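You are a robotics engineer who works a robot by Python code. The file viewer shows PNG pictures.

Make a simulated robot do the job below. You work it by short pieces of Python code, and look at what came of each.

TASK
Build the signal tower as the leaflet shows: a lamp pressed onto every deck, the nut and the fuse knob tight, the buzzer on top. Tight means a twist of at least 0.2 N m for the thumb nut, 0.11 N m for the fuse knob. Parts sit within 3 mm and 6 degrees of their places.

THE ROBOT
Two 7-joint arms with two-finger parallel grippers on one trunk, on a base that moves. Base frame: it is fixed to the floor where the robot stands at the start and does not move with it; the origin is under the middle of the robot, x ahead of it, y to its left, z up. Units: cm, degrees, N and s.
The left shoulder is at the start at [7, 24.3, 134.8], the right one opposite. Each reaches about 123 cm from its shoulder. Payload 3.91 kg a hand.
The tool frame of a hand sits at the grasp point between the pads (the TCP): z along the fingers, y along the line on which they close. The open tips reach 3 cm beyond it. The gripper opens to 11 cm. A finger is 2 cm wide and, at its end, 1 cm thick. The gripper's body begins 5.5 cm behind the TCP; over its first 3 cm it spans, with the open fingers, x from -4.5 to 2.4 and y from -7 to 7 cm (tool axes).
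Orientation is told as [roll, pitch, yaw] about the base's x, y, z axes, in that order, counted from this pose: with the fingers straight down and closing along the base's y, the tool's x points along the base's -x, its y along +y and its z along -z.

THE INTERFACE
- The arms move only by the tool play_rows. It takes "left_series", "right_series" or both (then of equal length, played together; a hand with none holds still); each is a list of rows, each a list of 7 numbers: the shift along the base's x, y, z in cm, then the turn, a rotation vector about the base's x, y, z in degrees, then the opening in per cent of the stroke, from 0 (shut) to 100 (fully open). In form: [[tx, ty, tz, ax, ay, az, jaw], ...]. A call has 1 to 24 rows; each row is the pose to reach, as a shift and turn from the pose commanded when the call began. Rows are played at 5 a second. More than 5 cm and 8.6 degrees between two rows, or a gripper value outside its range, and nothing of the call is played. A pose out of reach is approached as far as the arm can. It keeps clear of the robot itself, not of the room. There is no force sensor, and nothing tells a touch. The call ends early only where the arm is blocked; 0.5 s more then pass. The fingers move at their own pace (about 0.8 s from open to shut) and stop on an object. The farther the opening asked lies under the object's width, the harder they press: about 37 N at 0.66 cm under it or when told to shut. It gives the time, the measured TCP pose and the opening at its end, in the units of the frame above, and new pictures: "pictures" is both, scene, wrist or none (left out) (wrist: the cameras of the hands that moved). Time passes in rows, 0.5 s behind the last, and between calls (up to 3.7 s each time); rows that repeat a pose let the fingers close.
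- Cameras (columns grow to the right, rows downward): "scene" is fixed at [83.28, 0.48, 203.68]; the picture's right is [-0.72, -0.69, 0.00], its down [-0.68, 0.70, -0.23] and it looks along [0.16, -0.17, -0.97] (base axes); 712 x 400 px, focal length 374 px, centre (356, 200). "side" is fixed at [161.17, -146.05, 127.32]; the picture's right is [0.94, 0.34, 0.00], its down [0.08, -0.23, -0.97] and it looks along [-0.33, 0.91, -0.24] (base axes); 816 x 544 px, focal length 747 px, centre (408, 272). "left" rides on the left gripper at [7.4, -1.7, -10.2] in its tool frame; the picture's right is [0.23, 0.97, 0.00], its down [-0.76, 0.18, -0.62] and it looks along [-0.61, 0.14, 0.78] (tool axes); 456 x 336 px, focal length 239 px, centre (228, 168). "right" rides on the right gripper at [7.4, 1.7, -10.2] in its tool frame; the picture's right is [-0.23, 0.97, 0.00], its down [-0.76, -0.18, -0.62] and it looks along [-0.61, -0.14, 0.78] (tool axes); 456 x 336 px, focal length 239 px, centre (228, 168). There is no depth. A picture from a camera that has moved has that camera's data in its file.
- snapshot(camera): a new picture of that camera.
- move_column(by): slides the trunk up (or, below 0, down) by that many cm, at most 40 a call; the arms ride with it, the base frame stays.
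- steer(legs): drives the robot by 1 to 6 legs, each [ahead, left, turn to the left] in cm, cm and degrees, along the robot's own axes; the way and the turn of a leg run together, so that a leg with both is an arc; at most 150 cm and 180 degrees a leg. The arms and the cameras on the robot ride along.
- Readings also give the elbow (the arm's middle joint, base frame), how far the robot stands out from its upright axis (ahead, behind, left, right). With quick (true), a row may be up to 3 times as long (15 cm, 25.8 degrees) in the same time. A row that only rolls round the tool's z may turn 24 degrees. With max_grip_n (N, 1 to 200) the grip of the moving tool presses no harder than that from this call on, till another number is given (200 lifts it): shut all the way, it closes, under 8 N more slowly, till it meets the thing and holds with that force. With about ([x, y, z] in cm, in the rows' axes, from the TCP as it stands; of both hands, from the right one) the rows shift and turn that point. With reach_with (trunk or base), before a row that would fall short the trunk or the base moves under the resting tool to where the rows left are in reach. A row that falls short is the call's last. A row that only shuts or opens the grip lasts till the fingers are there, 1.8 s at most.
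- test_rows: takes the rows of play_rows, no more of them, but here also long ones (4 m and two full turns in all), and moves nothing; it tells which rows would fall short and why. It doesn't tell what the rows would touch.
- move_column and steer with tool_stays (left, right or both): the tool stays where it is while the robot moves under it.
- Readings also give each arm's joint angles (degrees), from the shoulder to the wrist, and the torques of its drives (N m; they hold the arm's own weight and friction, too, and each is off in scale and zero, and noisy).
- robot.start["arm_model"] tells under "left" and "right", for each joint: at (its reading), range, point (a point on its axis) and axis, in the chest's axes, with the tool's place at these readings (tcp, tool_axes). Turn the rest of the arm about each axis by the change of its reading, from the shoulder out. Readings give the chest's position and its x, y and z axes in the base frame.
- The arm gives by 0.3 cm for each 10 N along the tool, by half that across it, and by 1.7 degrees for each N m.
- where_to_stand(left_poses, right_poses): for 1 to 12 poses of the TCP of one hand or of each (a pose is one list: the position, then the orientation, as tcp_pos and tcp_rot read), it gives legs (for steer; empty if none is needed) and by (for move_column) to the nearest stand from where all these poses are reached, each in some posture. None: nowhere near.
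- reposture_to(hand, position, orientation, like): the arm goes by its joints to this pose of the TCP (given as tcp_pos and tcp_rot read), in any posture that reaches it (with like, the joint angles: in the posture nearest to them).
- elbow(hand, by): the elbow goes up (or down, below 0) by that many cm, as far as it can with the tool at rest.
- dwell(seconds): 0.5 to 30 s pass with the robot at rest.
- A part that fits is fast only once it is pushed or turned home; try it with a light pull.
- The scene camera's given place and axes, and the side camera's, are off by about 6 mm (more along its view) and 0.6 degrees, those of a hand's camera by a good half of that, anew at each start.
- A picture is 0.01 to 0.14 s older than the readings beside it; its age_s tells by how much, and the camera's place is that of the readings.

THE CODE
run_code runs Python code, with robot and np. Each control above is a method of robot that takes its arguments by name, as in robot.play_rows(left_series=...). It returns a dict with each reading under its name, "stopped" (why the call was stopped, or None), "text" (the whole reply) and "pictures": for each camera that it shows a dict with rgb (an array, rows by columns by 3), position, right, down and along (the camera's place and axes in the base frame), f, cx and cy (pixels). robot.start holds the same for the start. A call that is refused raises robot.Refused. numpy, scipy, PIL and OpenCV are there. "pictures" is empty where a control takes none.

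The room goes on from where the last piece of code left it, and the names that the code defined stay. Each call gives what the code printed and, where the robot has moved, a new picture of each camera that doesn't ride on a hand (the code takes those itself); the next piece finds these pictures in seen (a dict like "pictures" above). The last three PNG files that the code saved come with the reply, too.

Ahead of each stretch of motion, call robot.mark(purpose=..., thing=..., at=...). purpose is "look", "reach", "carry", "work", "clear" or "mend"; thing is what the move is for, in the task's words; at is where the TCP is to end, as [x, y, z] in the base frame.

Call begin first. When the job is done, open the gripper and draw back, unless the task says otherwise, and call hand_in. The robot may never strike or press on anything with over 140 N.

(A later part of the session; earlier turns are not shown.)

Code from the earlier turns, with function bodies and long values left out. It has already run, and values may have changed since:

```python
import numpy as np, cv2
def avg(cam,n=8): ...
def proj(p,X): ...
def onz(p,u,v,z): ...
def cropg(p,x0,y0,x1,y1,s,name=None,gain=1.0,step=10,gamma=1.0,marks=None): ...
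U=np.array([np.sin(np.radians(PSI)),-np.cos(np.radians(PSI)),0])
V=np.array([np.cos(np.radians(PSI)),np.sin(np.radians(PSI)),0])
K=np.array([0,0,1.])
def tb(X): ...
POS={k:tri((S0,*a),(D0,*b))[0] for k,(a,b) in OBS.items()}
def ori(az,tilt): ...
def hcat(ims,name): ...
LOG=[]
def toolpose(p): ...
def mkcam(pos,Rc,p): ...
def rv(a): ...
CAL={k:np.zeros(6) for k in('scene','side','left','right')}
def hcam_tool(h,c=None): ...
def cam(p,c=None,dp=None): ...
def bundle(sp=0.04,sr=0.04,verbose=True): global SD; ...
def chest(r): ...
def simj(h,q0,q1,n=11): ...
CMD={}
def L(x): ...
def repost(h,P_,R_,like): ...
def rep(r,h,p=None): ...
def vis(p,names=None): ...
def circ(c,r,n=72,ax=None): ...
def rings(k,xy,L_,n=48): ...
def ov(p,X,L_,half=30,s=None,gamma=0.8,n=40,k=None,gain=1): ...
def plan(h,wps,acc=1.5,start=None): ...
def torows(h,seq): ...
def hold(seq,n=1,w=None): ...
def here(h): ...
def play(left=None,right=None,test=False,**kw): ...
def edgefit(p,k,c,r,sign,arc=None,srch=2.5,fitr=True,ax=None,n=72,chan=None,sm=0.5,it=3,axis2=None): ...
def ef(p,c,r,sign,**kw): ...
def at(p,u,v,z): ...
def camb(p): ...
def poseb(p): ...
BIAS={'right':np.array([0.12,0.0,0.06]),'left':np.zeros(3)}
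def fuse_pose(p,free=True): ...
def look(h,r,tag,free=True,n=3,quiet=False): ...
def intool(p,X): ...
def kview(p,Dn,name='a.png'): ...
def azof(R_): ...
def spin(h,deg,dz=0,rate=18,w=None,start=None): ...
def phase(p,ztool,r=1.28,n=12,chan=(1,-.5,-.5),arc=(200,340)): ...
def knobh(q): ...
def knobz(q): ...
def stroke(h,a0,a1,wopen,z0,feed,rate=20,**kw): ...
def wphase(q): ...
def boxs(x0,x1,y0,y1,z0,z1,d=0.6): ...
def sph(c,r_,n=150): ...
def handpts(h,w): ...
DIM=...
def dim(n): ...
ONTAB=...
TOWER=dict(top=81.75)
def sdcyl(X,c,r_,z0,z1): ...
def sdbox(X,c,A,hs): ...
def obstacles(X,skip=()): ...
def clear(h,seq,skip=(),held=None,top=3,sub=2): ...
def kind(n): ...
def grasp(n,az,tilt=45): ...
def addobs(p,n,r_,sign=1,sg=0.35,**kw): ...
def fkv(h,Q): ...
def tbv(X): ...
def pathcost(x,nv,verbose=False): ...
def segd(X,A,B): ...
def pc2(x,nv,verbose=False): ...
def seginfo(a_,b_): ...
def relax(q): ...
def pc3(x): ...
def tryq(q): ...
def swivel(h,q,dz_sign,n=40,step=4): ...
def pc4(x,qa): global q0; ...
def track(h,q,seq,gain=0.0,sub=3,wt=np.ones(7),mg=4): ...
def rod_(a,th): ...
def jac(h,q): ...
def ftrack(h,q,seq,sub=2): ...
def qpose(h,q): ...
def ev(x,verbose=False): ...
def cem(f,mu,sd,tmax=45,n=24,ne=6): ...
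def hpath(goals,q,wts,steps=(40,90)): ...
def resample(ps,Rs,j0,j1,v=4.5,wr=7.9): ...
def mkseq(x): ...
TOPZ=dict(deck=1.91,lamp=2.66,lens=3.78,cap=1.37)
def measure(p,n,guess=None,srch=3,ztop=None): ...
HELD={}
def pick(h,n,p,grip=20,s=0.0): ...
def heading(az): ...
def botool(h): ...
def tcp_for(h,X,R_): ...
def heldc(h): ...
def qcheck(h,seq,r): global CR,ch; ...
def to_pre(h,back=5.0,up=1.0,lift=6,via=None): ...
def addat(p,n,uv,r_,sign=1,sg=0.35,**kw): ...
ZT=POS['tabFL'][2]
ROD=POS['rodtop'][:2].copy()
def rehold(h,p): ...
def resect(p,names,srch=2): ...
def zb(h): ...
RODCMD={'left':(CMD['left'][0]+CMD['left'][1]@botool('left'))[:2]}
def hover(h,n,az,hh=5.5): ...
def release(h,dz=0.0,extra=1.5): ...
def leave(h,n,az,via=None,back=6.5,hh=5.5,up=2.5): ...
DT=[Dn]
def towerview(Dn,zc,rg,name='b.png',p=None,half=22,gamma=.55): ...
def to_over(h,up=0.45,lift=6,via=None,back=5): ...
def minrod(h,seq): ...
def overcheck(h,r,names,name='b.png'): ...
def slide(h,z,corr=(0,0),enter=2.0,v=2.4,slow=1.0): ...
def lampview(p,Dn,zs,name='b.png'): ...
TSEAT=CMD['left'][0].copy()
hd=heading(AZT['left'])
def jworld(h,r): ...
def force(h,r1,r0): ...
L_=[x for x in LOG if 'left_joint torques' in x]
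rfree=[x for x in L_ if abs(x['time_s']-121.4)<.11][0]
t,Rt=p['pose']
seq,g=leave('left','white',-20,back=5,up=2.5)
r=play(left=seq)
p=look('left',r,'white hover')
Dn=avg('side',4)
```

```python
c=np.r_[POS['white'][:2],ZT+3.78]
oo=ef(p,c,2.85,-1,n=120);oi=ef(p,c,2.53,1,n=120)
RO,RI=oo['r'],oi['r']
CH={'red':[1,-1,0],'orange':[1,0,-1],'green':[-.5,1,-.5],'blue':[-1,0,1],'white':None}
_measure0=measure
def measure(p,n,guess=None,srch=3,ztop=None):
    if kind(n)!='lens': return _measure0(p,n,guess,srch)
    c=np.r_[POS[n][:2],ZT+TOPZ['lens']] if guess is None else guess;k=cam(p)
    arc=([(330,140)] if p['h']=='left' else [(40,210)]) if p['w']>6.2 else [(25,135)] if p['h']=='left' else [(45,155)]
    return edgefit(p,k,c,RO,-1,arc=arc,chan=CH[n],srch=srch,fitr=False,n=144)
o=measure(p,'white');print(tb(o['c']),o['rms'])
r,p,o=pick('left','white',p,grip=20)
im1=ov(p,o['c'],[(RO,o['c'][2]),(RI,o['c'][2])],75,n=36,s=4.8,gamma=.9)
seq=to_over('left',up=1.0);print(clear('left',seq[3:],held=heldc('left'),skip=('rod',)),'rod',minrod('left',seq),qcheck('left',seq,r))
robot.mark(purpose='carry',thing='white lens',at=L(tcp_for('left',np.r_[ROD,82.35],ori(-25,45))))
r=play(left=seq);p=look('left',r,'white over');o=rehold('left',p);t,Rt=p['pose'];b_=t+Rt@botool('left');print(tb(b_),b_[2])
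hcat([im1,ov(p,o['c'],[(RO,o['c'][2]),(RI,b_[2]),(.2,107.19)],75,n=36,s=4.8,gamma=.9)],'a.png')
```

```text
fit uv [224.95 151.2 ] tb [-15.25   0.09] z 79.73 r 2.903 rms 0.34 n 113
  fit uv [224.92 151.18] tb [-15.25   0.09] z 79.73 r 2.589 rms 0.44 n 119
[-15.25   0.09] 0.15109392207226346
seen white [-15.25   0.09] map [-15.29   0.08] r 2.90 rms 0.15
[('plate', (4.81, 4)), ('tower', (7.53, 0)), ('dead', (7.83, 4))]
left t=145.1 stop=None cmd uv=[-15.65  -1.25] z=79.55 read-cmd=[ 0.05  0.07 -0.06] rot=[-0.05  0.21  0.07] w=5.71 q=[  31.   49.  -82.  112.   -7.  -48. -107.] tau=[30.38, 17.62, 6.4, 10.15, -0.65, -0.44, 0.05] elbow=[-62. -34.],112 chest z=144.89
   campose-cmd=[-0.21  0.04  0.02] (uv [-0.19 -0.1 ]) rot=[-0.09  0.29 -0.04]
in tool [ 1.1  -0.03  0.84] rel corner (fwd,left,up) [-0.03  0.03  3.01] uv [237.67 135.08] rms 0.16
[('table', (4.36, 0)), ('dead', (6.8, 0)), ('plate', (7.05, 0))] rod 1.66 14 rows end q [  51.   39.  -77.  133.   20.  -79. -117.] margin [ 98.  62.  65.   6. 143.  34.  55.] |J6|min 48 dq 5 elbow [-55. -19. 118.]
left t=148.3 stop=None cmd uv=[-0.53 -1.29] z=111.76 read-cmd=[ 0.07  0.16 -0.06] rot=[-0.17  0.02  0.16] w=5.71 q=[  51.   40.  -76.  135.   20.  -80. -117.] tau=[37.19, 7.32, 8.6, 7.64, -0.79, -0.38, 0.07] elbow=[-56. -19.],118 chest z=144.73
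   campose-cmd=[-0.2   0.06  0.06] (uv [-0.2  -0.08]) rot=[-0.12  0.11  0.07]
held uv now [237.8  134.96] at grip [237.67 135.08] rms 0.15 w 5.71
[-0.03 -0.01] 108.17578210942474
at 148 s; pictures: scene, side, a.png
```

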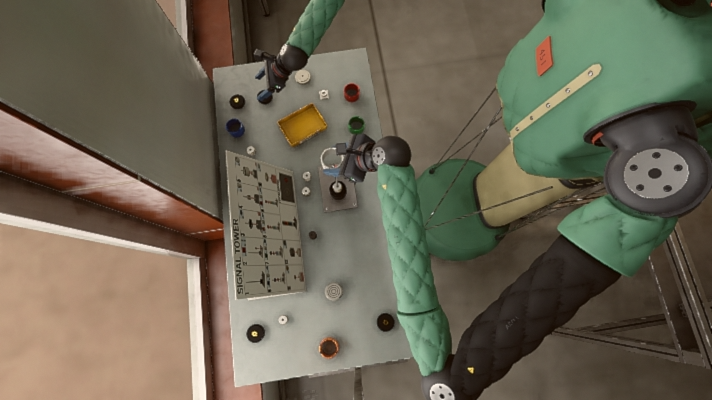

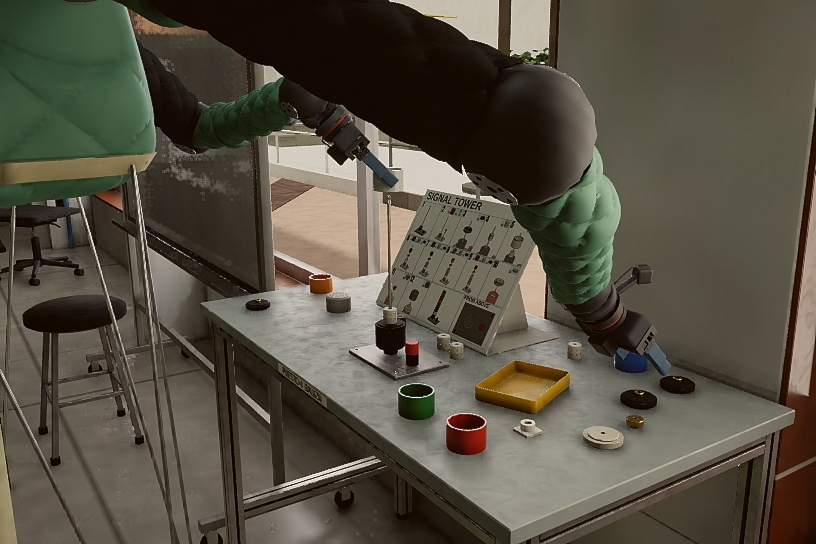

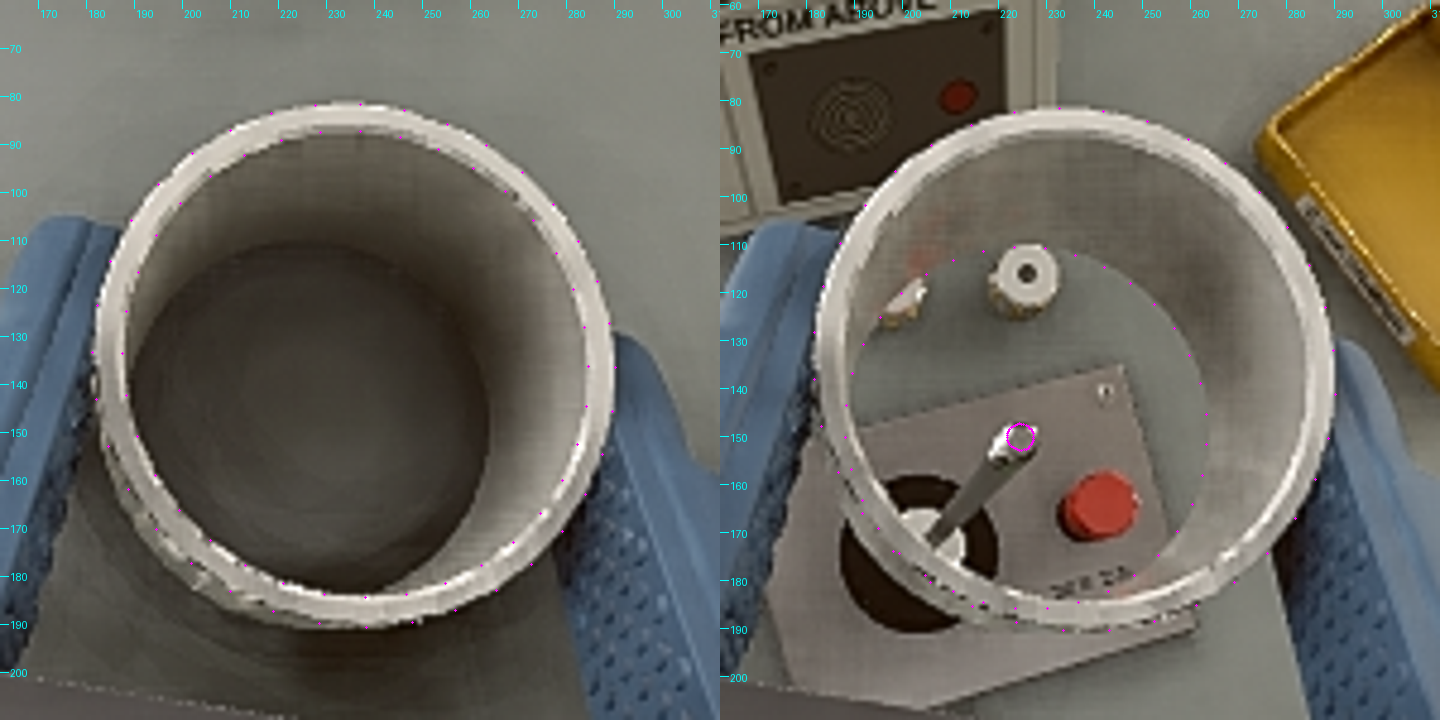

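```python
for n in('red','green','blue','white','orange','cap','buzzer'): DIM[n]=(2.9,DIM[n][1])
DIM['deck']=(2.9,1.91)
t=CMD['left'][0];dz=zb('left')-83.0
seq=plan('left',[dict(p=t-K*(dz-2),v=3.2),dict(p=t-K*dz,v=1.0)],acc=1.0);print(len(seq),clear('left',seq,held=heldc('left'),skip=('tower',)))
r=play(left=seq);p=look('left',r,'white low');o=rehold('left',p);t,Rt=p['pose'];b_=t+Rt@botool('left');Dn=avg('side',3)
def lampcentre(p,ztop,srch=2.5):
    arc=[(100,10)] if p['h']=='left' else [(170,80)]
    arc=[(80,170),(280,20)] if p['h']=='left' else [(10,100),(160,260)]
    return edgefit(p,cam(p),np.r_[ROD,ztop],1.26,-1,arc=arc,srch=srch,n=120)
ol=lampcentre(p,85.52);print('lens bottom',tb(b_),b_[2],'lamp centre',tb(ol['c']),ol['r'],ol['rms'])
hcat([ov(p,o['c'],[(RO,o['c'][2]),(RI,b_[2]),(1.26,85.52)],70,n=36,s=5.1,gamma=.6),ov(Dn,np.r_[ROD,83],[(2.9,b_[2]),(2.9,82.35)],22,s=16,gamma=.6,n=16)],'a.png')
```

```text
12 [('rod', (1.85, 11)), ('knob', (3.84, 11)), ('plate', (6.37, 11))]
left t=151.0 stop=None cmd uv=[-0.53 -1.29] z=86.57 read-cmd=[-0.09  0.02 -0.03] rot=[-0.17  0.02  0.16] w=5.71 q=[  37.   38.  -85.  116.   -1.  -60. -112.] tau=[34.35, 8.72, 5.84, 11.53, -0.94, -0.4, 0.05] elbow=[-54. -26.],109 chest z=144.73
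   campose-cmd=[-0.12 -0.06  0.05] (uv [-0.06 -0.12]) rot=[-0.28  0.03  0.06]
held uv now [237.86 134.98] at grip [237.67 135.08] rms 0.18 w 5.71
lens bottom [ 0.01 -0.08] 82.98751234258405 lamp centre [-0.04 -0.05] 1.282156852903447 0.6302076070830751
at 151 s; pictures: scene, side, a.png
```

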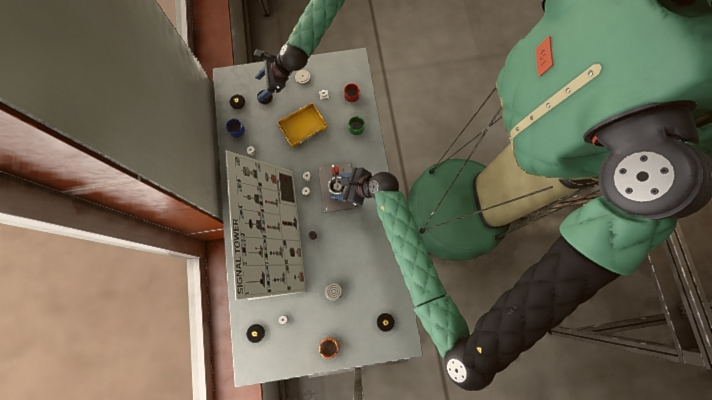

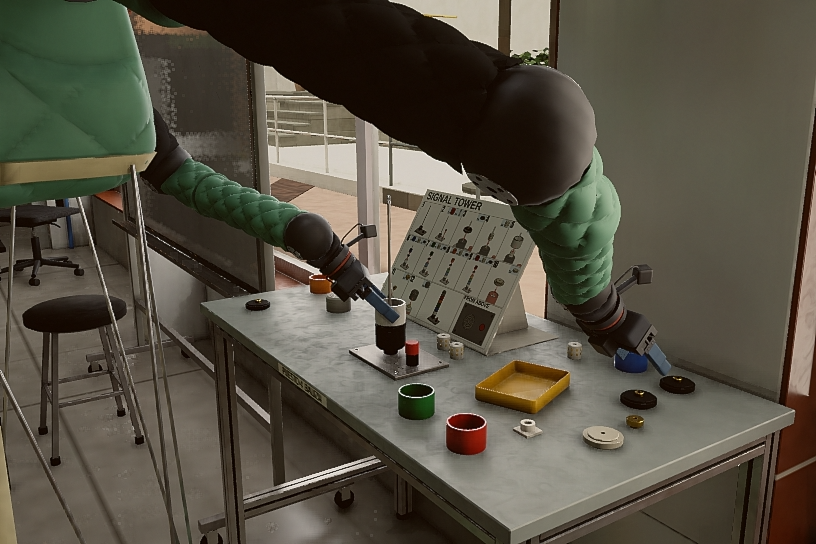

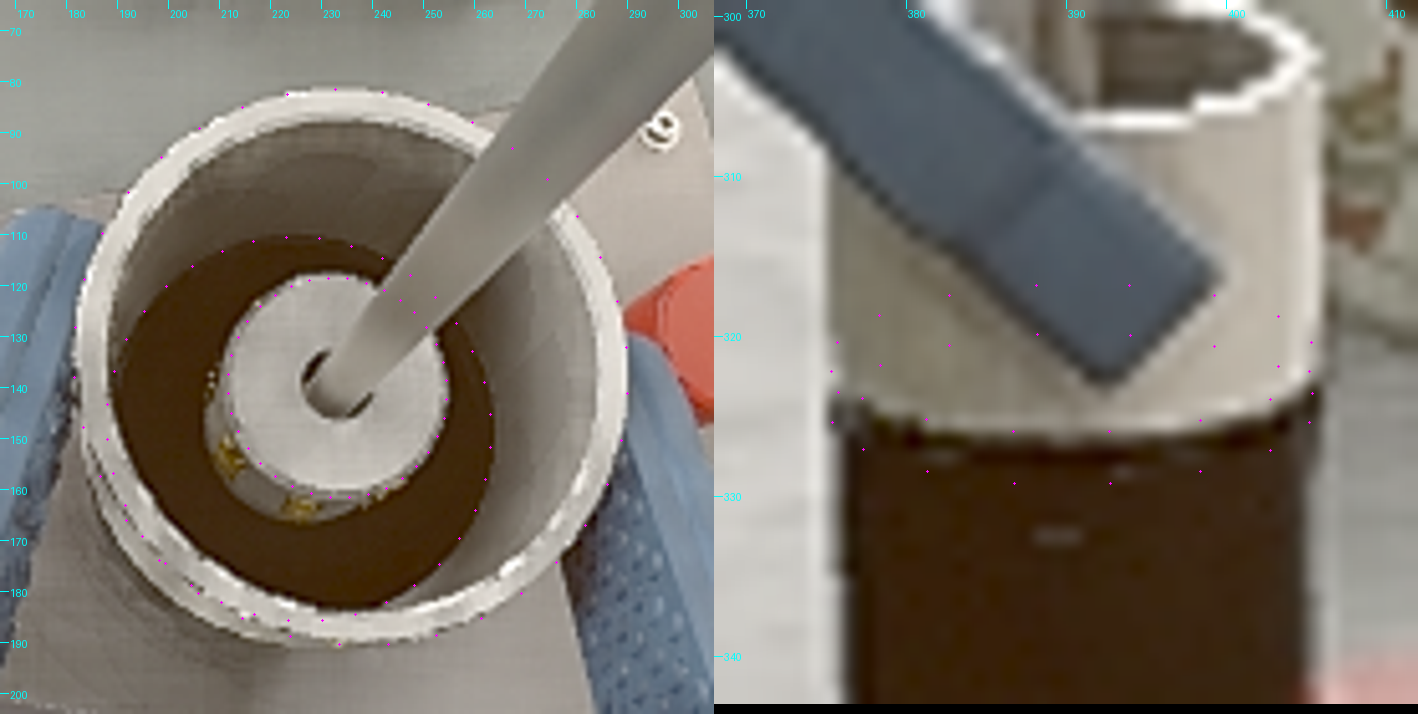

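```python
t=CMD['left'][0];dz=zb('left')-82.12
r=play(left=plan('left',[dict(p=t-K*dz,v=.3)]));p=look('left',r,'white seat',free=False);o=rehold('left',p);t,Rt=p['pose'];b_=t+Rt@botool('left');Dn=avg('side',3);print('lens bottom',tb(b_),b_[2],force('left',r,LOG[-2]))
hcat([ov(p,o['c'],[(RO,o['c'][2])],70,n=36,s=5.1,gamma=.6),ov(Dn,np.r_[ROD,83],[(2.9,82.35),(2.9,82.35+3.78)],22,s=16,gamma=.6,n=16)],'a.png')
```

```text
left t=151.8 stop=None cmd uv=[-0.53 -1.29] z=85.69 read-cmd=[-0.07  0.02  0.45] rot=[-0.09  0.18  0.1 ] w=5.71 q=[  37.   38.  -85.  115.   -1.  -59. -112.] tau=[28.97, 10.14, 1.48, 6.55, 0.19, -0.98, 0.06] elbow=[-54. -27.],109 chest z=144.77
   campose-cmd=[-0.12  0.12  0.51] (uv [-0.17  0.03]) rot=[-0.    0.13  0.08]
held uv now [237.74 134.96] at grip [237.67 135.08] rms 0.19 w 5.71
lens bottom [-0.09 -0.02] 82.56637279976573 (array([-0.76, -1.08, 11.52]), array([-0. , -0.3,  0.1,  0. ,  0. , -0.1,  0. ]))
at 152 s; pictures: scene, side, a.png
```

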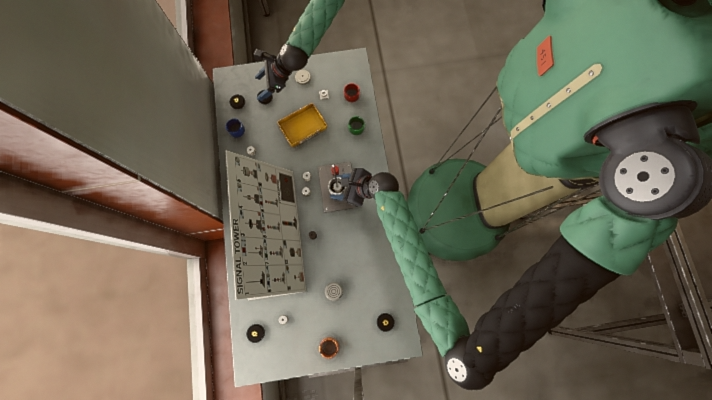

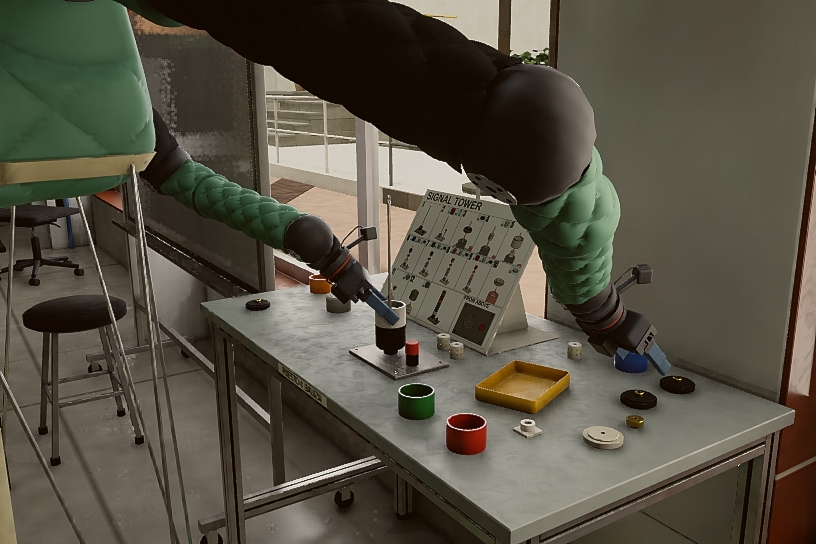

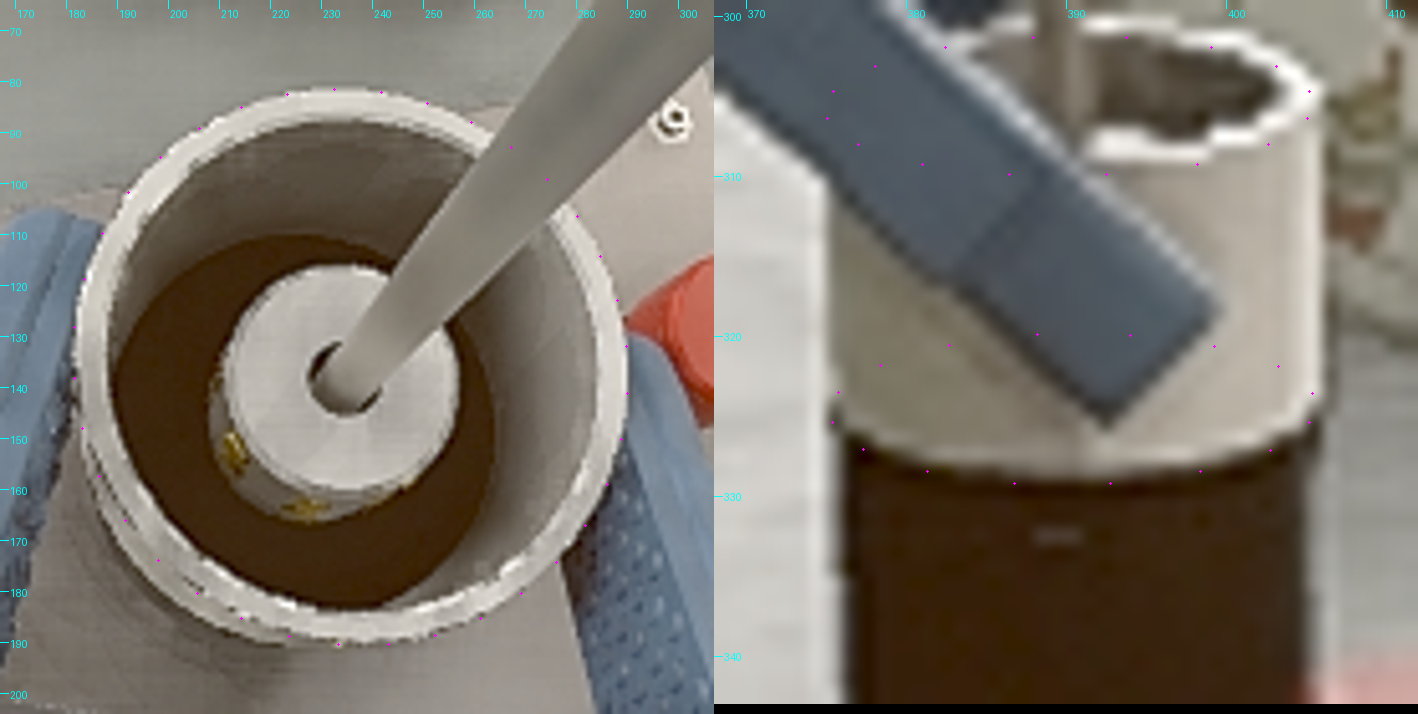

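```python
robot.mark(purpose='clear',thing='white lens',at=L(CMD['left'][0]-heading(-25)*6.5+K*2.5))
t,Rt=CMD['left'];r=play(left=[(t+K*0.3,Rt,0.),(t+K*0.4,Rt,7.5/.11)]);HELD.pop('left');TOWER['top']=86.3
seq,g=leave('left','deckL2',-15);print(clear('left',seq),qcheck('left',seq,r))
r=play(left=seq);pL=look('left',r,'deckL2 hover');Dn=avg('side',4);DT.append(Dn)
towerview(Dn,83.5,[(2.9,82.42),(2.9,82.42+3.78)],p=pL,name='b.png')
p=look('right',r,'deckR1 hover2')
robot.mark(purpose='reach',thing='deck',at=L(grasp('deckR1',0)[0]))
r,p,o=pick('right','deckR1',p);Dn=avg('side',3)
hcat([ov(p,o['c'],[(.35,o['c'][2]),(2.9,ZT+.9)],70,n=36,s=5.,gamma=.55),ov(Dn,o['c'],[(2.9,ZT+.25)],28,n=24,s=12.5,gamma=.6)],'a.png')
```

```text
[('tower', (0.88, 0)), ('rod', (2.27, 0)), ('knob', (3.8, 0))] 15 rows end q [ 24.  79. -80. 117. -21. -28. -86.] margin [ 90.  61.  62.  18. 143.  53.  60.] |J6|min 28 dq 5 elbow [-76. -48. 132.]
left t=157.0 stop=None cmd uv=[-45.2 -10.7] z=84.50 read-cmd=[0.14 0.02 0.04] rot=[-0.18  0.24  0.1 ] w=7.71 q=[ 21.  79. -77. 118. -21. -29. -86.] tau=[19.81, 33.05, 5.27, 6.81, -0.52, -0.63, -0.03] elbow=[-76. -48.],132 chest z=144.73
   campose-cmd=[ 0.08  0.1  -0.03] (uv [0.   0.12]) rot=[-0.12  0.39  0.03]
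right t=157.0 stop=None cmd uv=[41.03 21.19] z=85.05 read-cmd=[-0.17  0.14  0.1 ] rot=[ 0.  -0.   0.1] w=7.4 q=[  49.   56.  -84.   92.   14.  -37. -104.] tau=[38.35, 21.37, 15.02, 5.86, -0.09, 0.28, 0.05] elbow=[ 67. -28.],123 chest z=144.73
   campose-cmd=[0.14 0.13 0.15] (uv [0.03 0.19]) rot=[-0.04 -0.    0.01]
seen deckR1 [41.25 22.55] map [41.13 22.58] r 0.35 rms 0.15
[('nut', (3.12, 5)), ('tray', (5.02, 5)), ('cap', (5.03, 5))]
right t=160.4 stop=None cmd uv=[41.24 21.05] z=78.98 read-cmd=[0.05 0.   0.11] rot=[-0.12  0.    0.13] w=5.63 q=[  45.   52.  -84.   85.    9.  -34. -101.] tau=[35.73, 22.43, 12.51, 5.13, 0.1, 0.15, 0.09] elbow=[ 65. -28.],120 chest z=144.74
   campose-cmd=[ 0.1  -0.06  0.23] (uv [0.12 0.01]) rot=[-0.16 -0.09  0.16]
in tool [ 0.21 -0.01  1.95] rel corner (fwd,left,up) [0.11 0.01 1.6 ] uv [231.76 145.06] rms 0.12
at 160 s; pictures: scene, side, b.png, a.png
```

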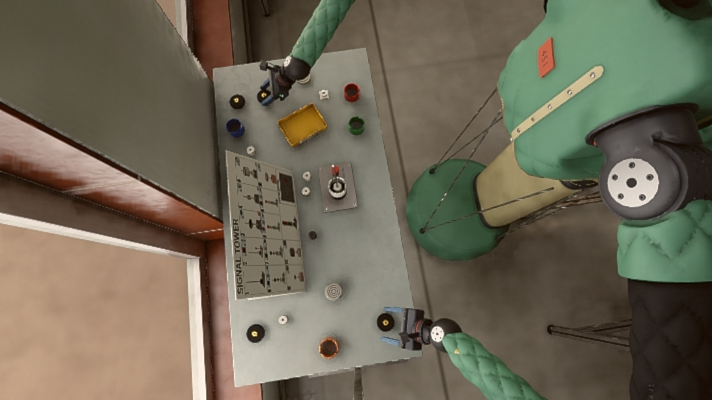

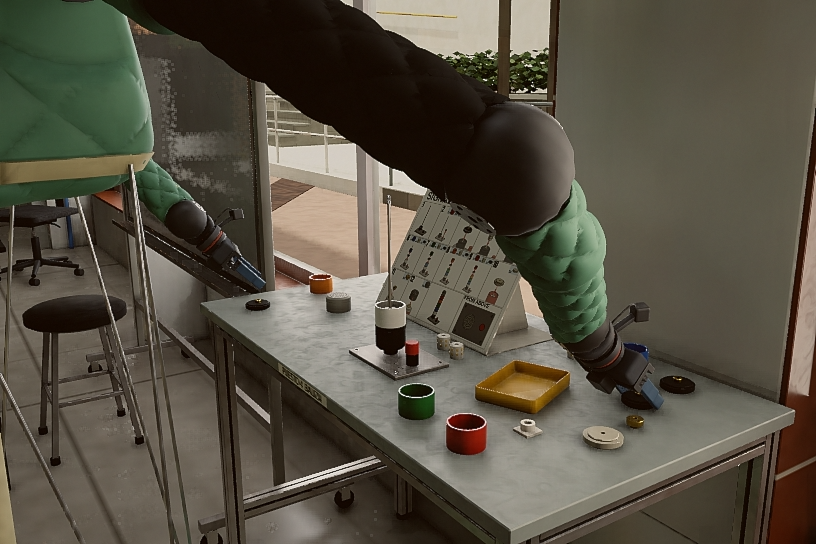

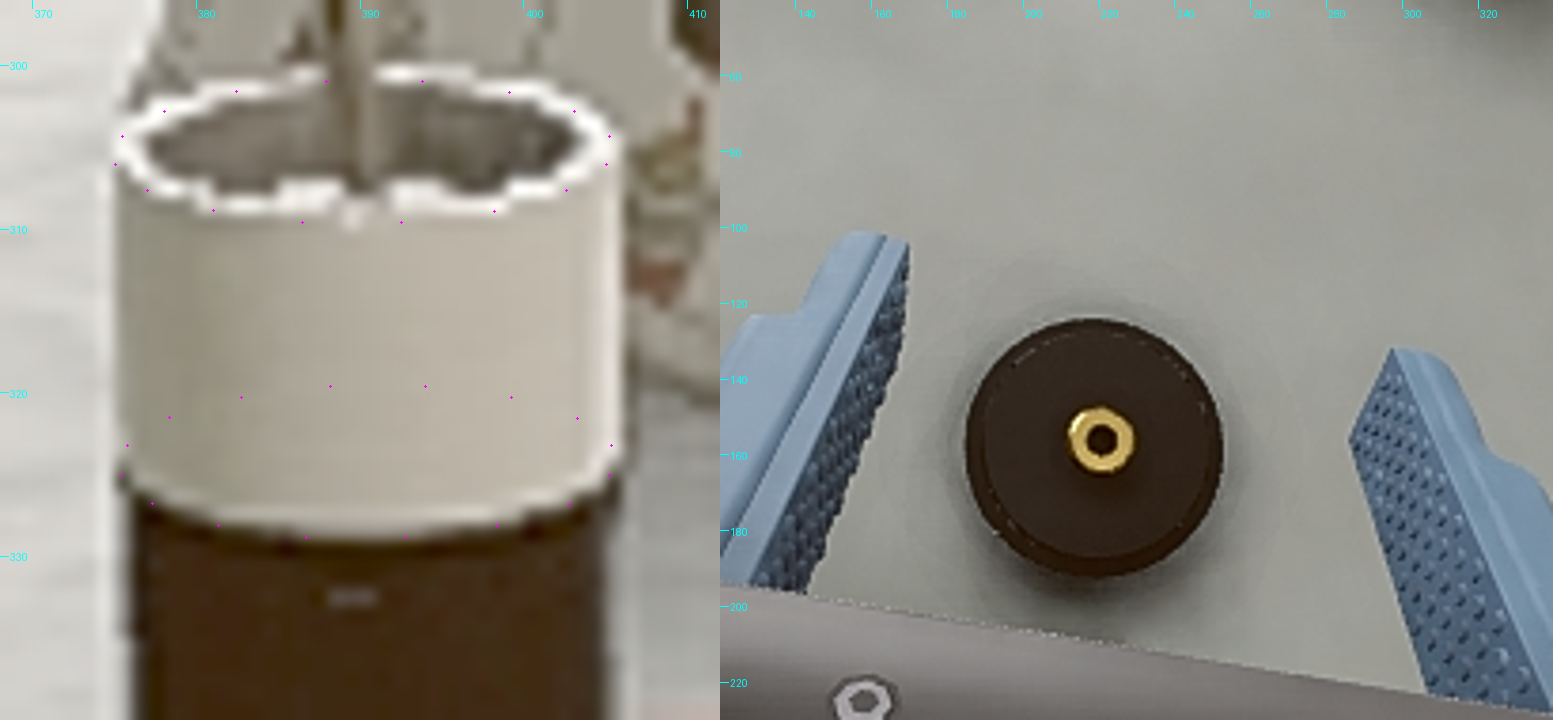

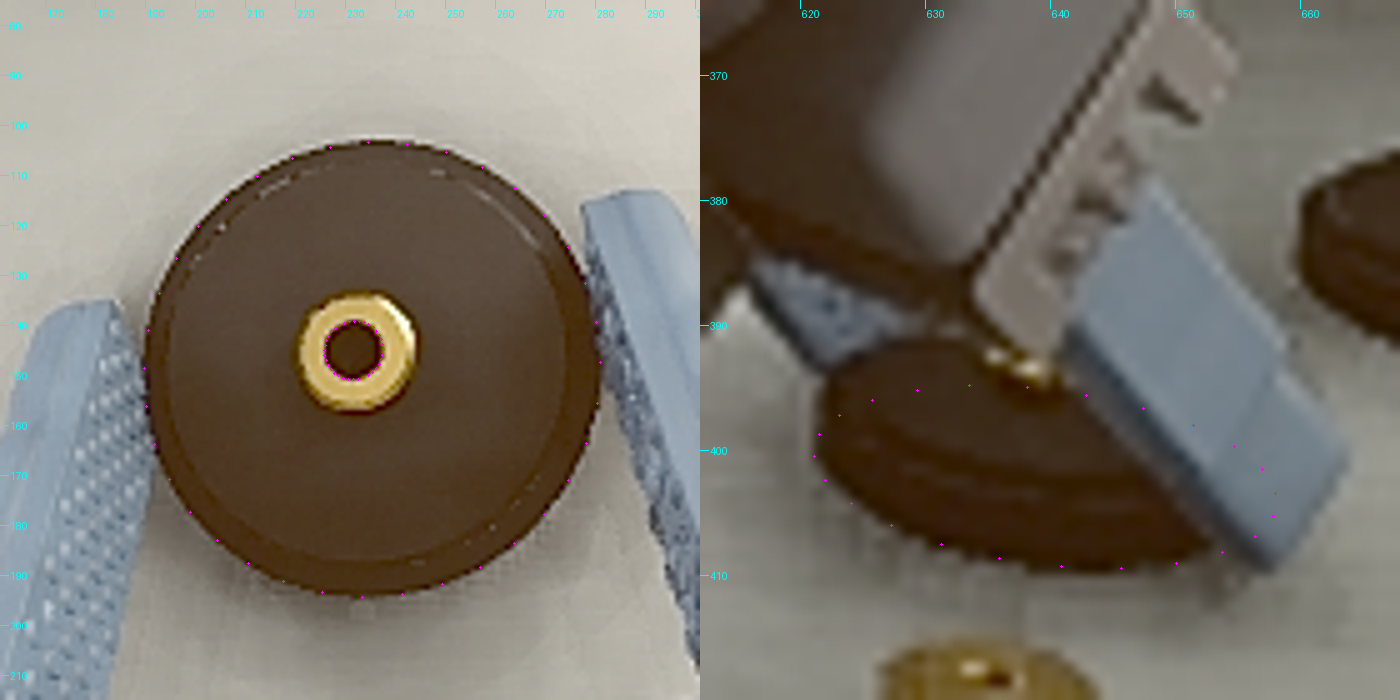

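```python
seq=to_pre('right');print(clear('right',seq[3:],held=heldc('right')),qcheck('right',seq,r))
robot.mark(purpose='carry',thing='deck',at=L(tcp_for('right',np.r_[ROD,86.05],ori(20,45))))
r=play(right=seq);p=look('right',r,'deck pre');Dn=avg('side',3)
cropg(p,0,0,456,260,3.3,'a.png',step=20,marks=[uv for n,uv in vis(p,ONTAB+['rodtop'])]);print(vis(p,ONTAB+['rodtop']))
hcat([ov(p,POS['rodtop'],[(.2,POS['rodtop'][2])],16,n=16,s=22,gamma=.8)],'b.png')
```

```text
[('rod', (1.97, 14)), ('table', (3.93, 0)), ('deckR2', (5.25, 0))] 18 rows end q [  56.   41.  -85.  138.   16.  -84. -105.] margin [112.  64.  60.   4. 148.  31.  67.] |J6|min 33 dq 6 elbow [ 57. -18. 121.]
right t=164.4 stop=None cmd uv=[ 2.14 -6.21] z=111.28 read-cmd=[ 0.11  0.06 -0.09] rot=[ 0.1  -0.03 -0.1 ] w=5.63 q=[  55.   40.  -85.  140.   15.  -86. -105.] tau=[33.07, 6.57, 10.79, 10.53, -0.51, 0.16, -0.01] elbow=[ 57. -18.],120 chest z=144.71
   campose-cmd=[ 0.09 -0.04 -0.02] (uv [0.09 0.02]) rot=[ 0.04  0.03 -0.01]
[('green', array([385.55, 231.29])), ('lampR', array([387.62,  14.58])), ('lampM1', array([301.64, 104.85])), ('lampM2', array([272.73,  96.98])), ('rodtop', array([226.87,  86.43])), ('dead', array([195.73,  90.3 ])), ('deckL2', array([ 47.98, 160.99])), ('buzzer', array([104.39,  99.9 ])), ('orange', array([42.3 , 75.19])), ('lampL2', array([98.87, 24.91]))]
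at 164 s; pictures: scene, side, a.png, b.png
```

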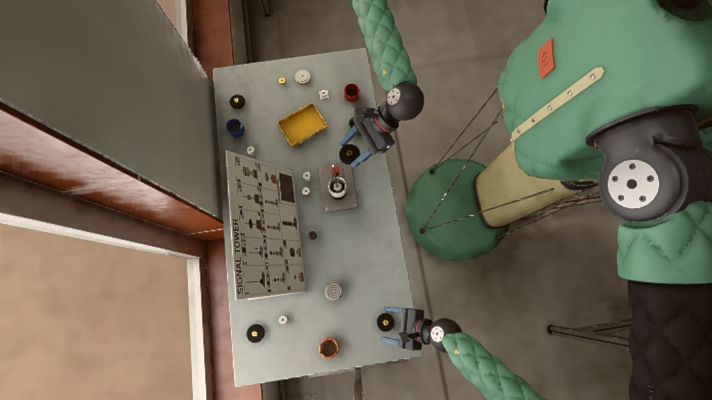

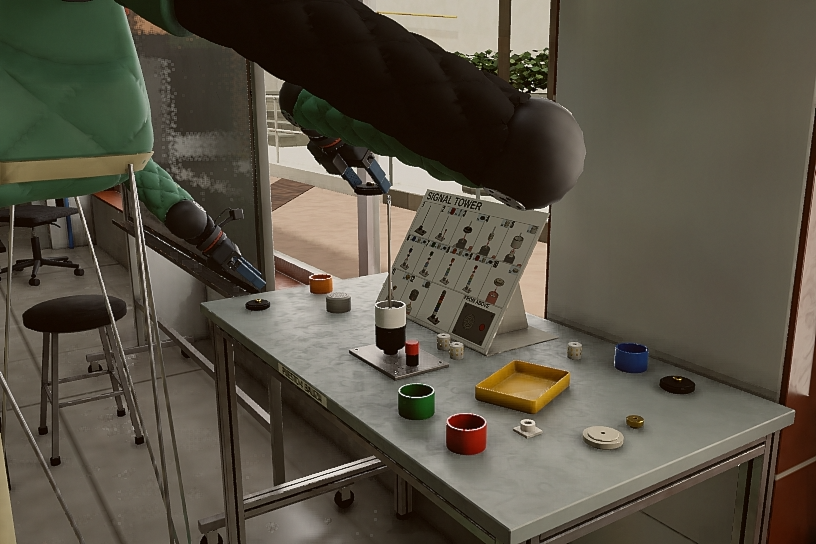

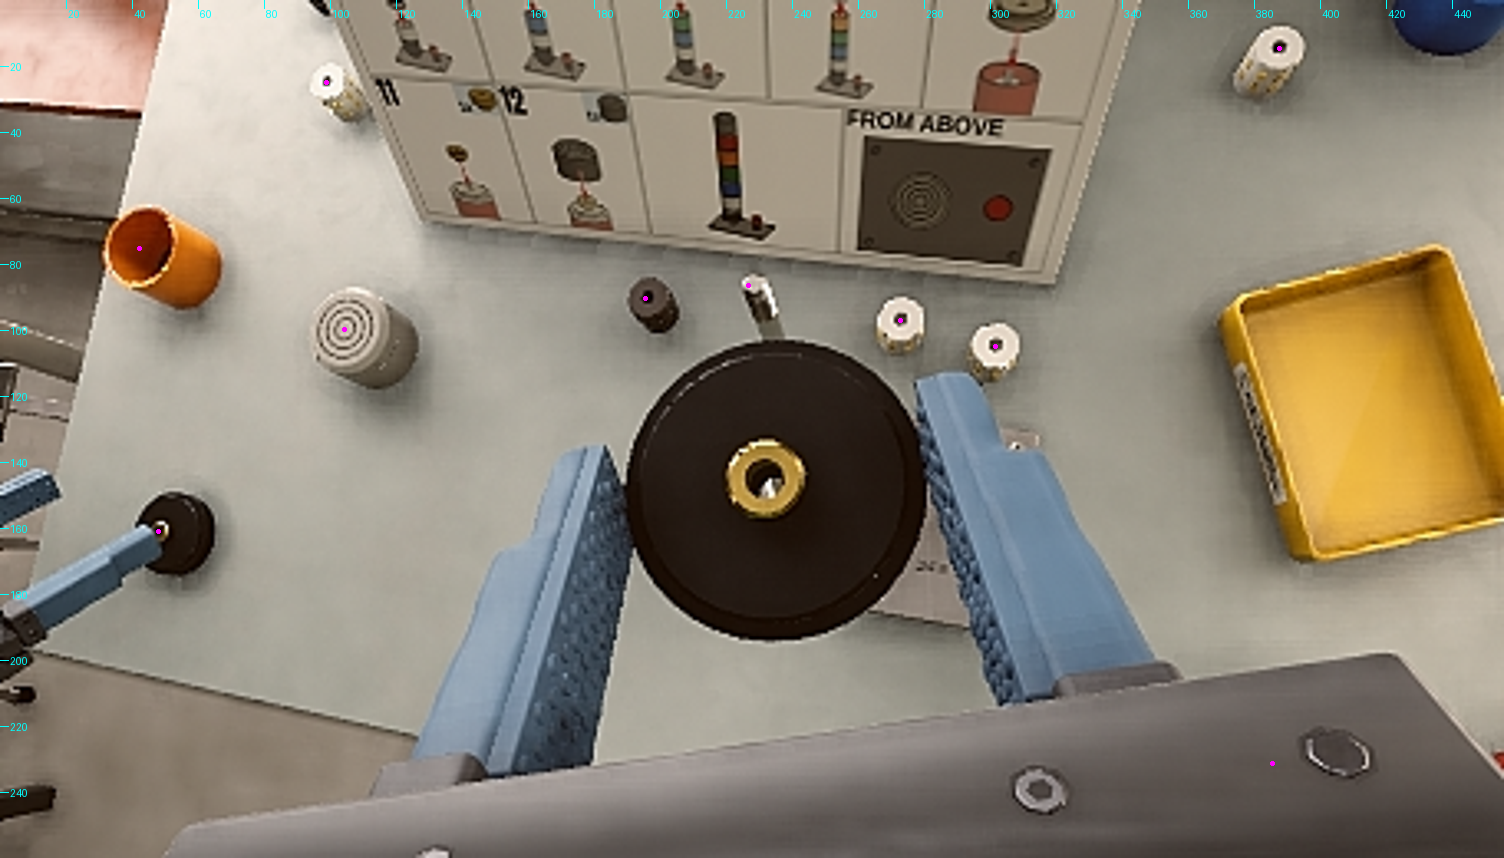

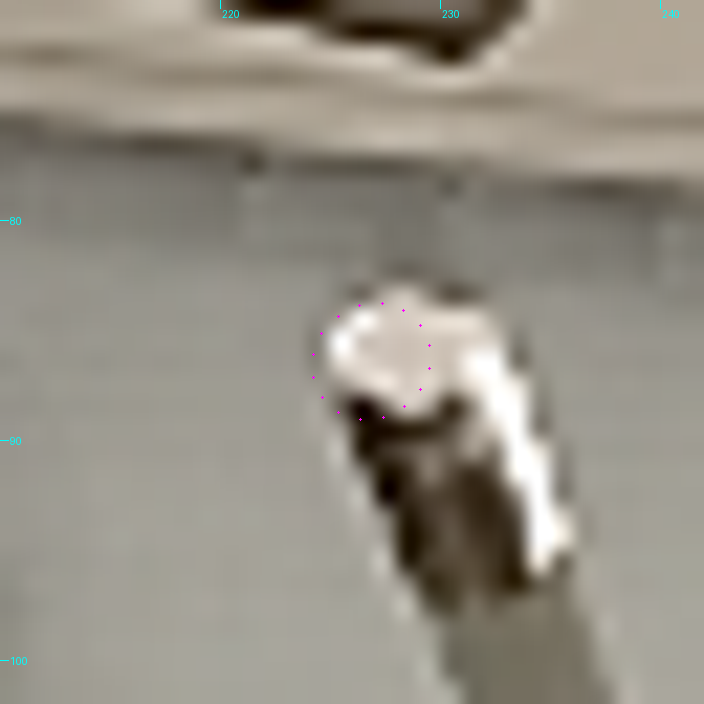

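```python
p['obs']={'rodtop':(228.45,86.0,.4)}
for n in('lampM1','lampM2','dead','lampR','lampL2'): addobs(p,n,.39,srch=1.8)
print(bundle(verbose=False),p['dp']);ROD0=ROD.copy()
for n in('rodtop','rodfoot','tabFL'):print(n,POS[n],tb(POS[n]),SD[n])
print(CAL['right'],CAL['left'])
rehold('right',p);t,Rt=poseb(p);tip=onz(camb(p),228.45,86.0,POS['rodtop'][2]);b_=t+Rt@botool('right');print('bottom',tb(b_),b_[2],'tip',tb(tip))
TIPH={'right':tip.copy(),'left':np.r_[ROD0,107.19]}
tg=CMD['right'][0]+tip-b_+K*0.35+heading(20)*0.05
seq=plan('right',[dict(p=tg+K*0.35,v=2.0,b=.3),dict(p=tg,v=.5)]);r=play(right=seq)
LMR=['lampM1','lampM2','dead','lampR','lampL2']
p,bb=overcheck('right',r,LMR);print('offset to tip',tb(tip)-tb(bb))
```

```text
lampM1 [301.96 104.56] pred [301.64 104.85] r 0.376 rms 0.10 n 72
   lampM2 [273.08  96.75] pred [272.73  96.98] r 0.380 rms 0.10 n 72
   dead [196.38  90.07] pred [195.73  90.3 ] r 0.392 rms 0.13 n 72
   lampR [387.94  14.27] pred [387.62  14.58] r 0.359 rms 0.10 n 72
   lampL2 [99.14 24.61] pred [98.87 24.91] r 0.307 rms 0.13 n 72
62.65343297219363 [-0.05  0.    0.   -0.01  0.02  0.01]
rodtop [111.41 -19.74 107.17] [0.04 0.02] [0.03 0.04 0.07]
rodfoot [111.41 -19.74  81.44] [0.04 0.02] [0.04 0.04 0.08]
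tabFL [54.36 -0.68 75.95] [-56.86 -19.48] [0.1  0.11 0.08]
[-0.23 -0.44  0.03 -0.08 -0.17 -0.22] [-0.23 -0.08  0.16 -0.16 -0.22 -0.14]
held uv now [231.82 145.06] at grip [231.76 145.06] rms 0.17 w 5.63
bottom [ 1.65 -4.73] 108.1452417050331 tip [0.06 0.02]
right t=165.7 stop=None cmd uv=[ 0.53 -1.41] z=110.66 read-cmd=[-0.16  0.13 -0.12] rot=[ 0.1  -0.03 -0.1 ] w=5.63 q=[  57.   38.  -84.  134.   17.  -82. -107.] tau=[36.95, 8.52, 11.64, 9.31, -0.43, 0.23, -0.14] elbow=[ 55. -16.],120 chest z=144.71
   campose-cmd=[0.1  0.05 0.05] (uv [0.05 0.1 ]) rot=[ 0.07 -0.   -0.08]
held uv now [231.72 144.93] at grip [231.76 145.06] rms 0.17 w 5.63
resect 4 [-0.    0.01  0.02 -0.   -0.    0.01] [ 0.2  0.  -0.2  0.  -0.1 -0.1  0.1  0. ]
bottom by pose [0.01 0.1 ] by landmarks [-0.    0.11] 107.55 side px [389.22 190.08] rod [388.96 195.48]
offset to tip [ 0.06 -0.09]
at 166 s; pictures: scene, side, b.png
```

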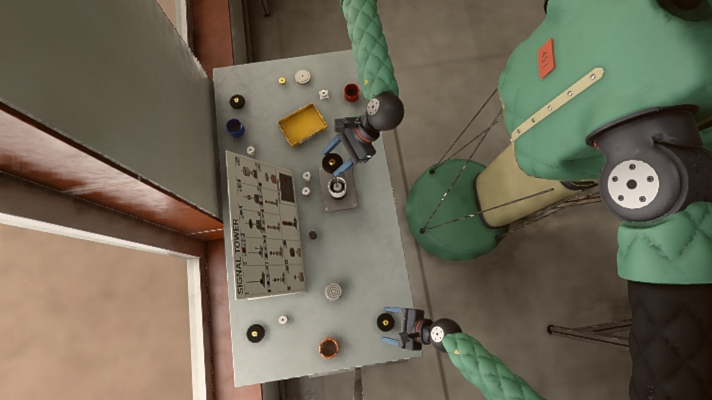

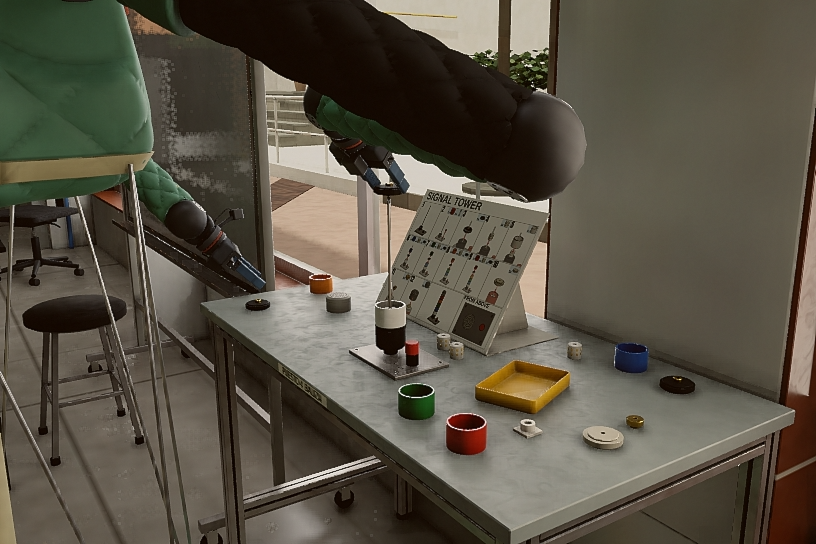

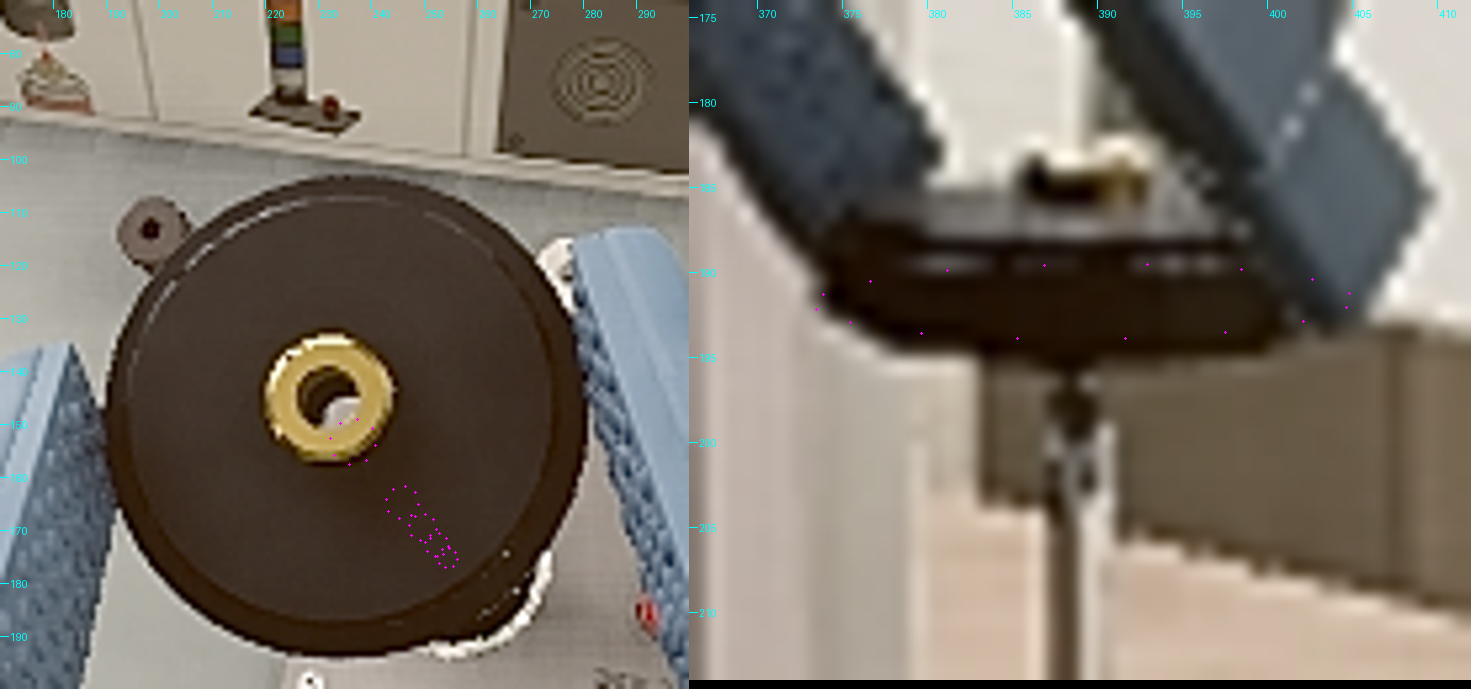

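```python
def enter(h,corr,depth=0.95):
    tg=CMD[h][0]+U*corr[0]+V*corr[1];r0=LOG[-1]
    r=play(**{h:plan(h,[dict(p=tg-K*0.03,v=.3),dict(p=tg-K*depth,v=.3)])})
    p=look(h,r,HELD[h]['n']+' enter',free=False);uv0=proj(hcam_tool(h),HELD[h]['top']);o=rehold(h,p);dzr=p['pose'][0][2]-CMD[h][0][2]-BIAS[h][2];F=force(h,r,r0)[0]
    ok=dzr<0.2 and np.linalg.norm(np.array(o['uv'])-uv0)<0.7 and F[2]<6 and not r['stopped'];print('held back by %.2f'%dzr,'force',F,'ok' if ok else 'NOT IN')
    return r,p,ok
def seatcheck(h,r,r0,tag):
    p=look(h,r,tag,free=False);t,Rt=p['pose'];uv0=proj(hcam_tool(h),HELD[h]['top']);o=measure(p,HELD[h]['n'],t+Rt@HELD[h]['top'],srch=2.0)
    z=(t+Rt@botool(h))[2];print('part bottom %.2f'%z,'shift px',np.array(o['uv'])-uv0,'force',force(h,r,r0)[0]);return p,z
r,p,ok=enter('right',(0.05,-0.08))
if ok:
    RODCMD['right']=(CMD['right'][0]+CMD['right'][1]@botool('right'))[:2];print(tb(RODCMD['right']))
    t=CMD['right'][0];dz=zb('right')-86.55
    seq=plan('right',[dict(p=t-K*1.5,v=1.0),dict(p=t-K*dz,v=2.3)],acc=1.0);print(clear('right',seq,held=heldc('right'),skip=('tower',)))
    r0=r=play(right=seq)
    r=play(right=plan('right',[dict(p=CMD['right'][0]-K*0.68,v=.25)]))
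    p,z=seatcheck('right',r,r0,'deck seat');Dn=avg('side',3)
    hcat([cropg(p,160,70,310,220,4.8,gamma=.6),ov(Dn,np.r_[ROD,86],[(2.9,86.25)],22,s=16,gamma=.6,n=16)],'b.png')
```

```text
right t=166.9 stop=None cmd uv=[ 0.58 -1.49] z=109.71 read-cmd=[-0.02  0.17 -0.05] rot=[ 0.1  -0.03 -0.  ] w=5.63 q=[  56.   38.  -85.  133.   16.  -82. -107.] tau=[36.38, 8.47, 12.92, 10.13, -0.32, 0.12, -0.02] elbow=[ 56. -16.],120 chest z=144.71
   campose-cmd=[ 0.06  0.06 -0.05] (uv [0.02 0.08]) rot=[ 0.04 -0.01 -0.04]
held uv now [231.77 145.02] at grip [231.76 145.06] rms 0.11 w 5.63
held back by -0.10 force [-0.88  1.46 -1.3 ] ok
[ 0.05 -0.05]
[('rod', (2.09, 11)), ('knob', (6.39, 11)), ('plate', (9.9, 11))]
right t=170.4 stop=None cmd uv=[ 0.58 -1.49] z=88.96 read-cmd=[-0.05  0.06  0.15] rot=[ 0.29 -0.09 -0.1 ] w=5.63 q=[  44.   37.  -92.  118.   -1.  -67. -102.] tau=[31.38, 10.11, 7.77, 11.03, 0.59, -0.04, 0.15] elbow=[ 54. -22.],112 chest z=144.67
   campose-cmd=[0.05 0.04 0.22] (uv [0.01 0.06]) rot=[ 0.23 -0.16 -0.04]
part bottom 86.01 shift px [0.   0.08] force [-0.95  2.15  4.05]
at 170 s; pictures: scene, side, b.png
```

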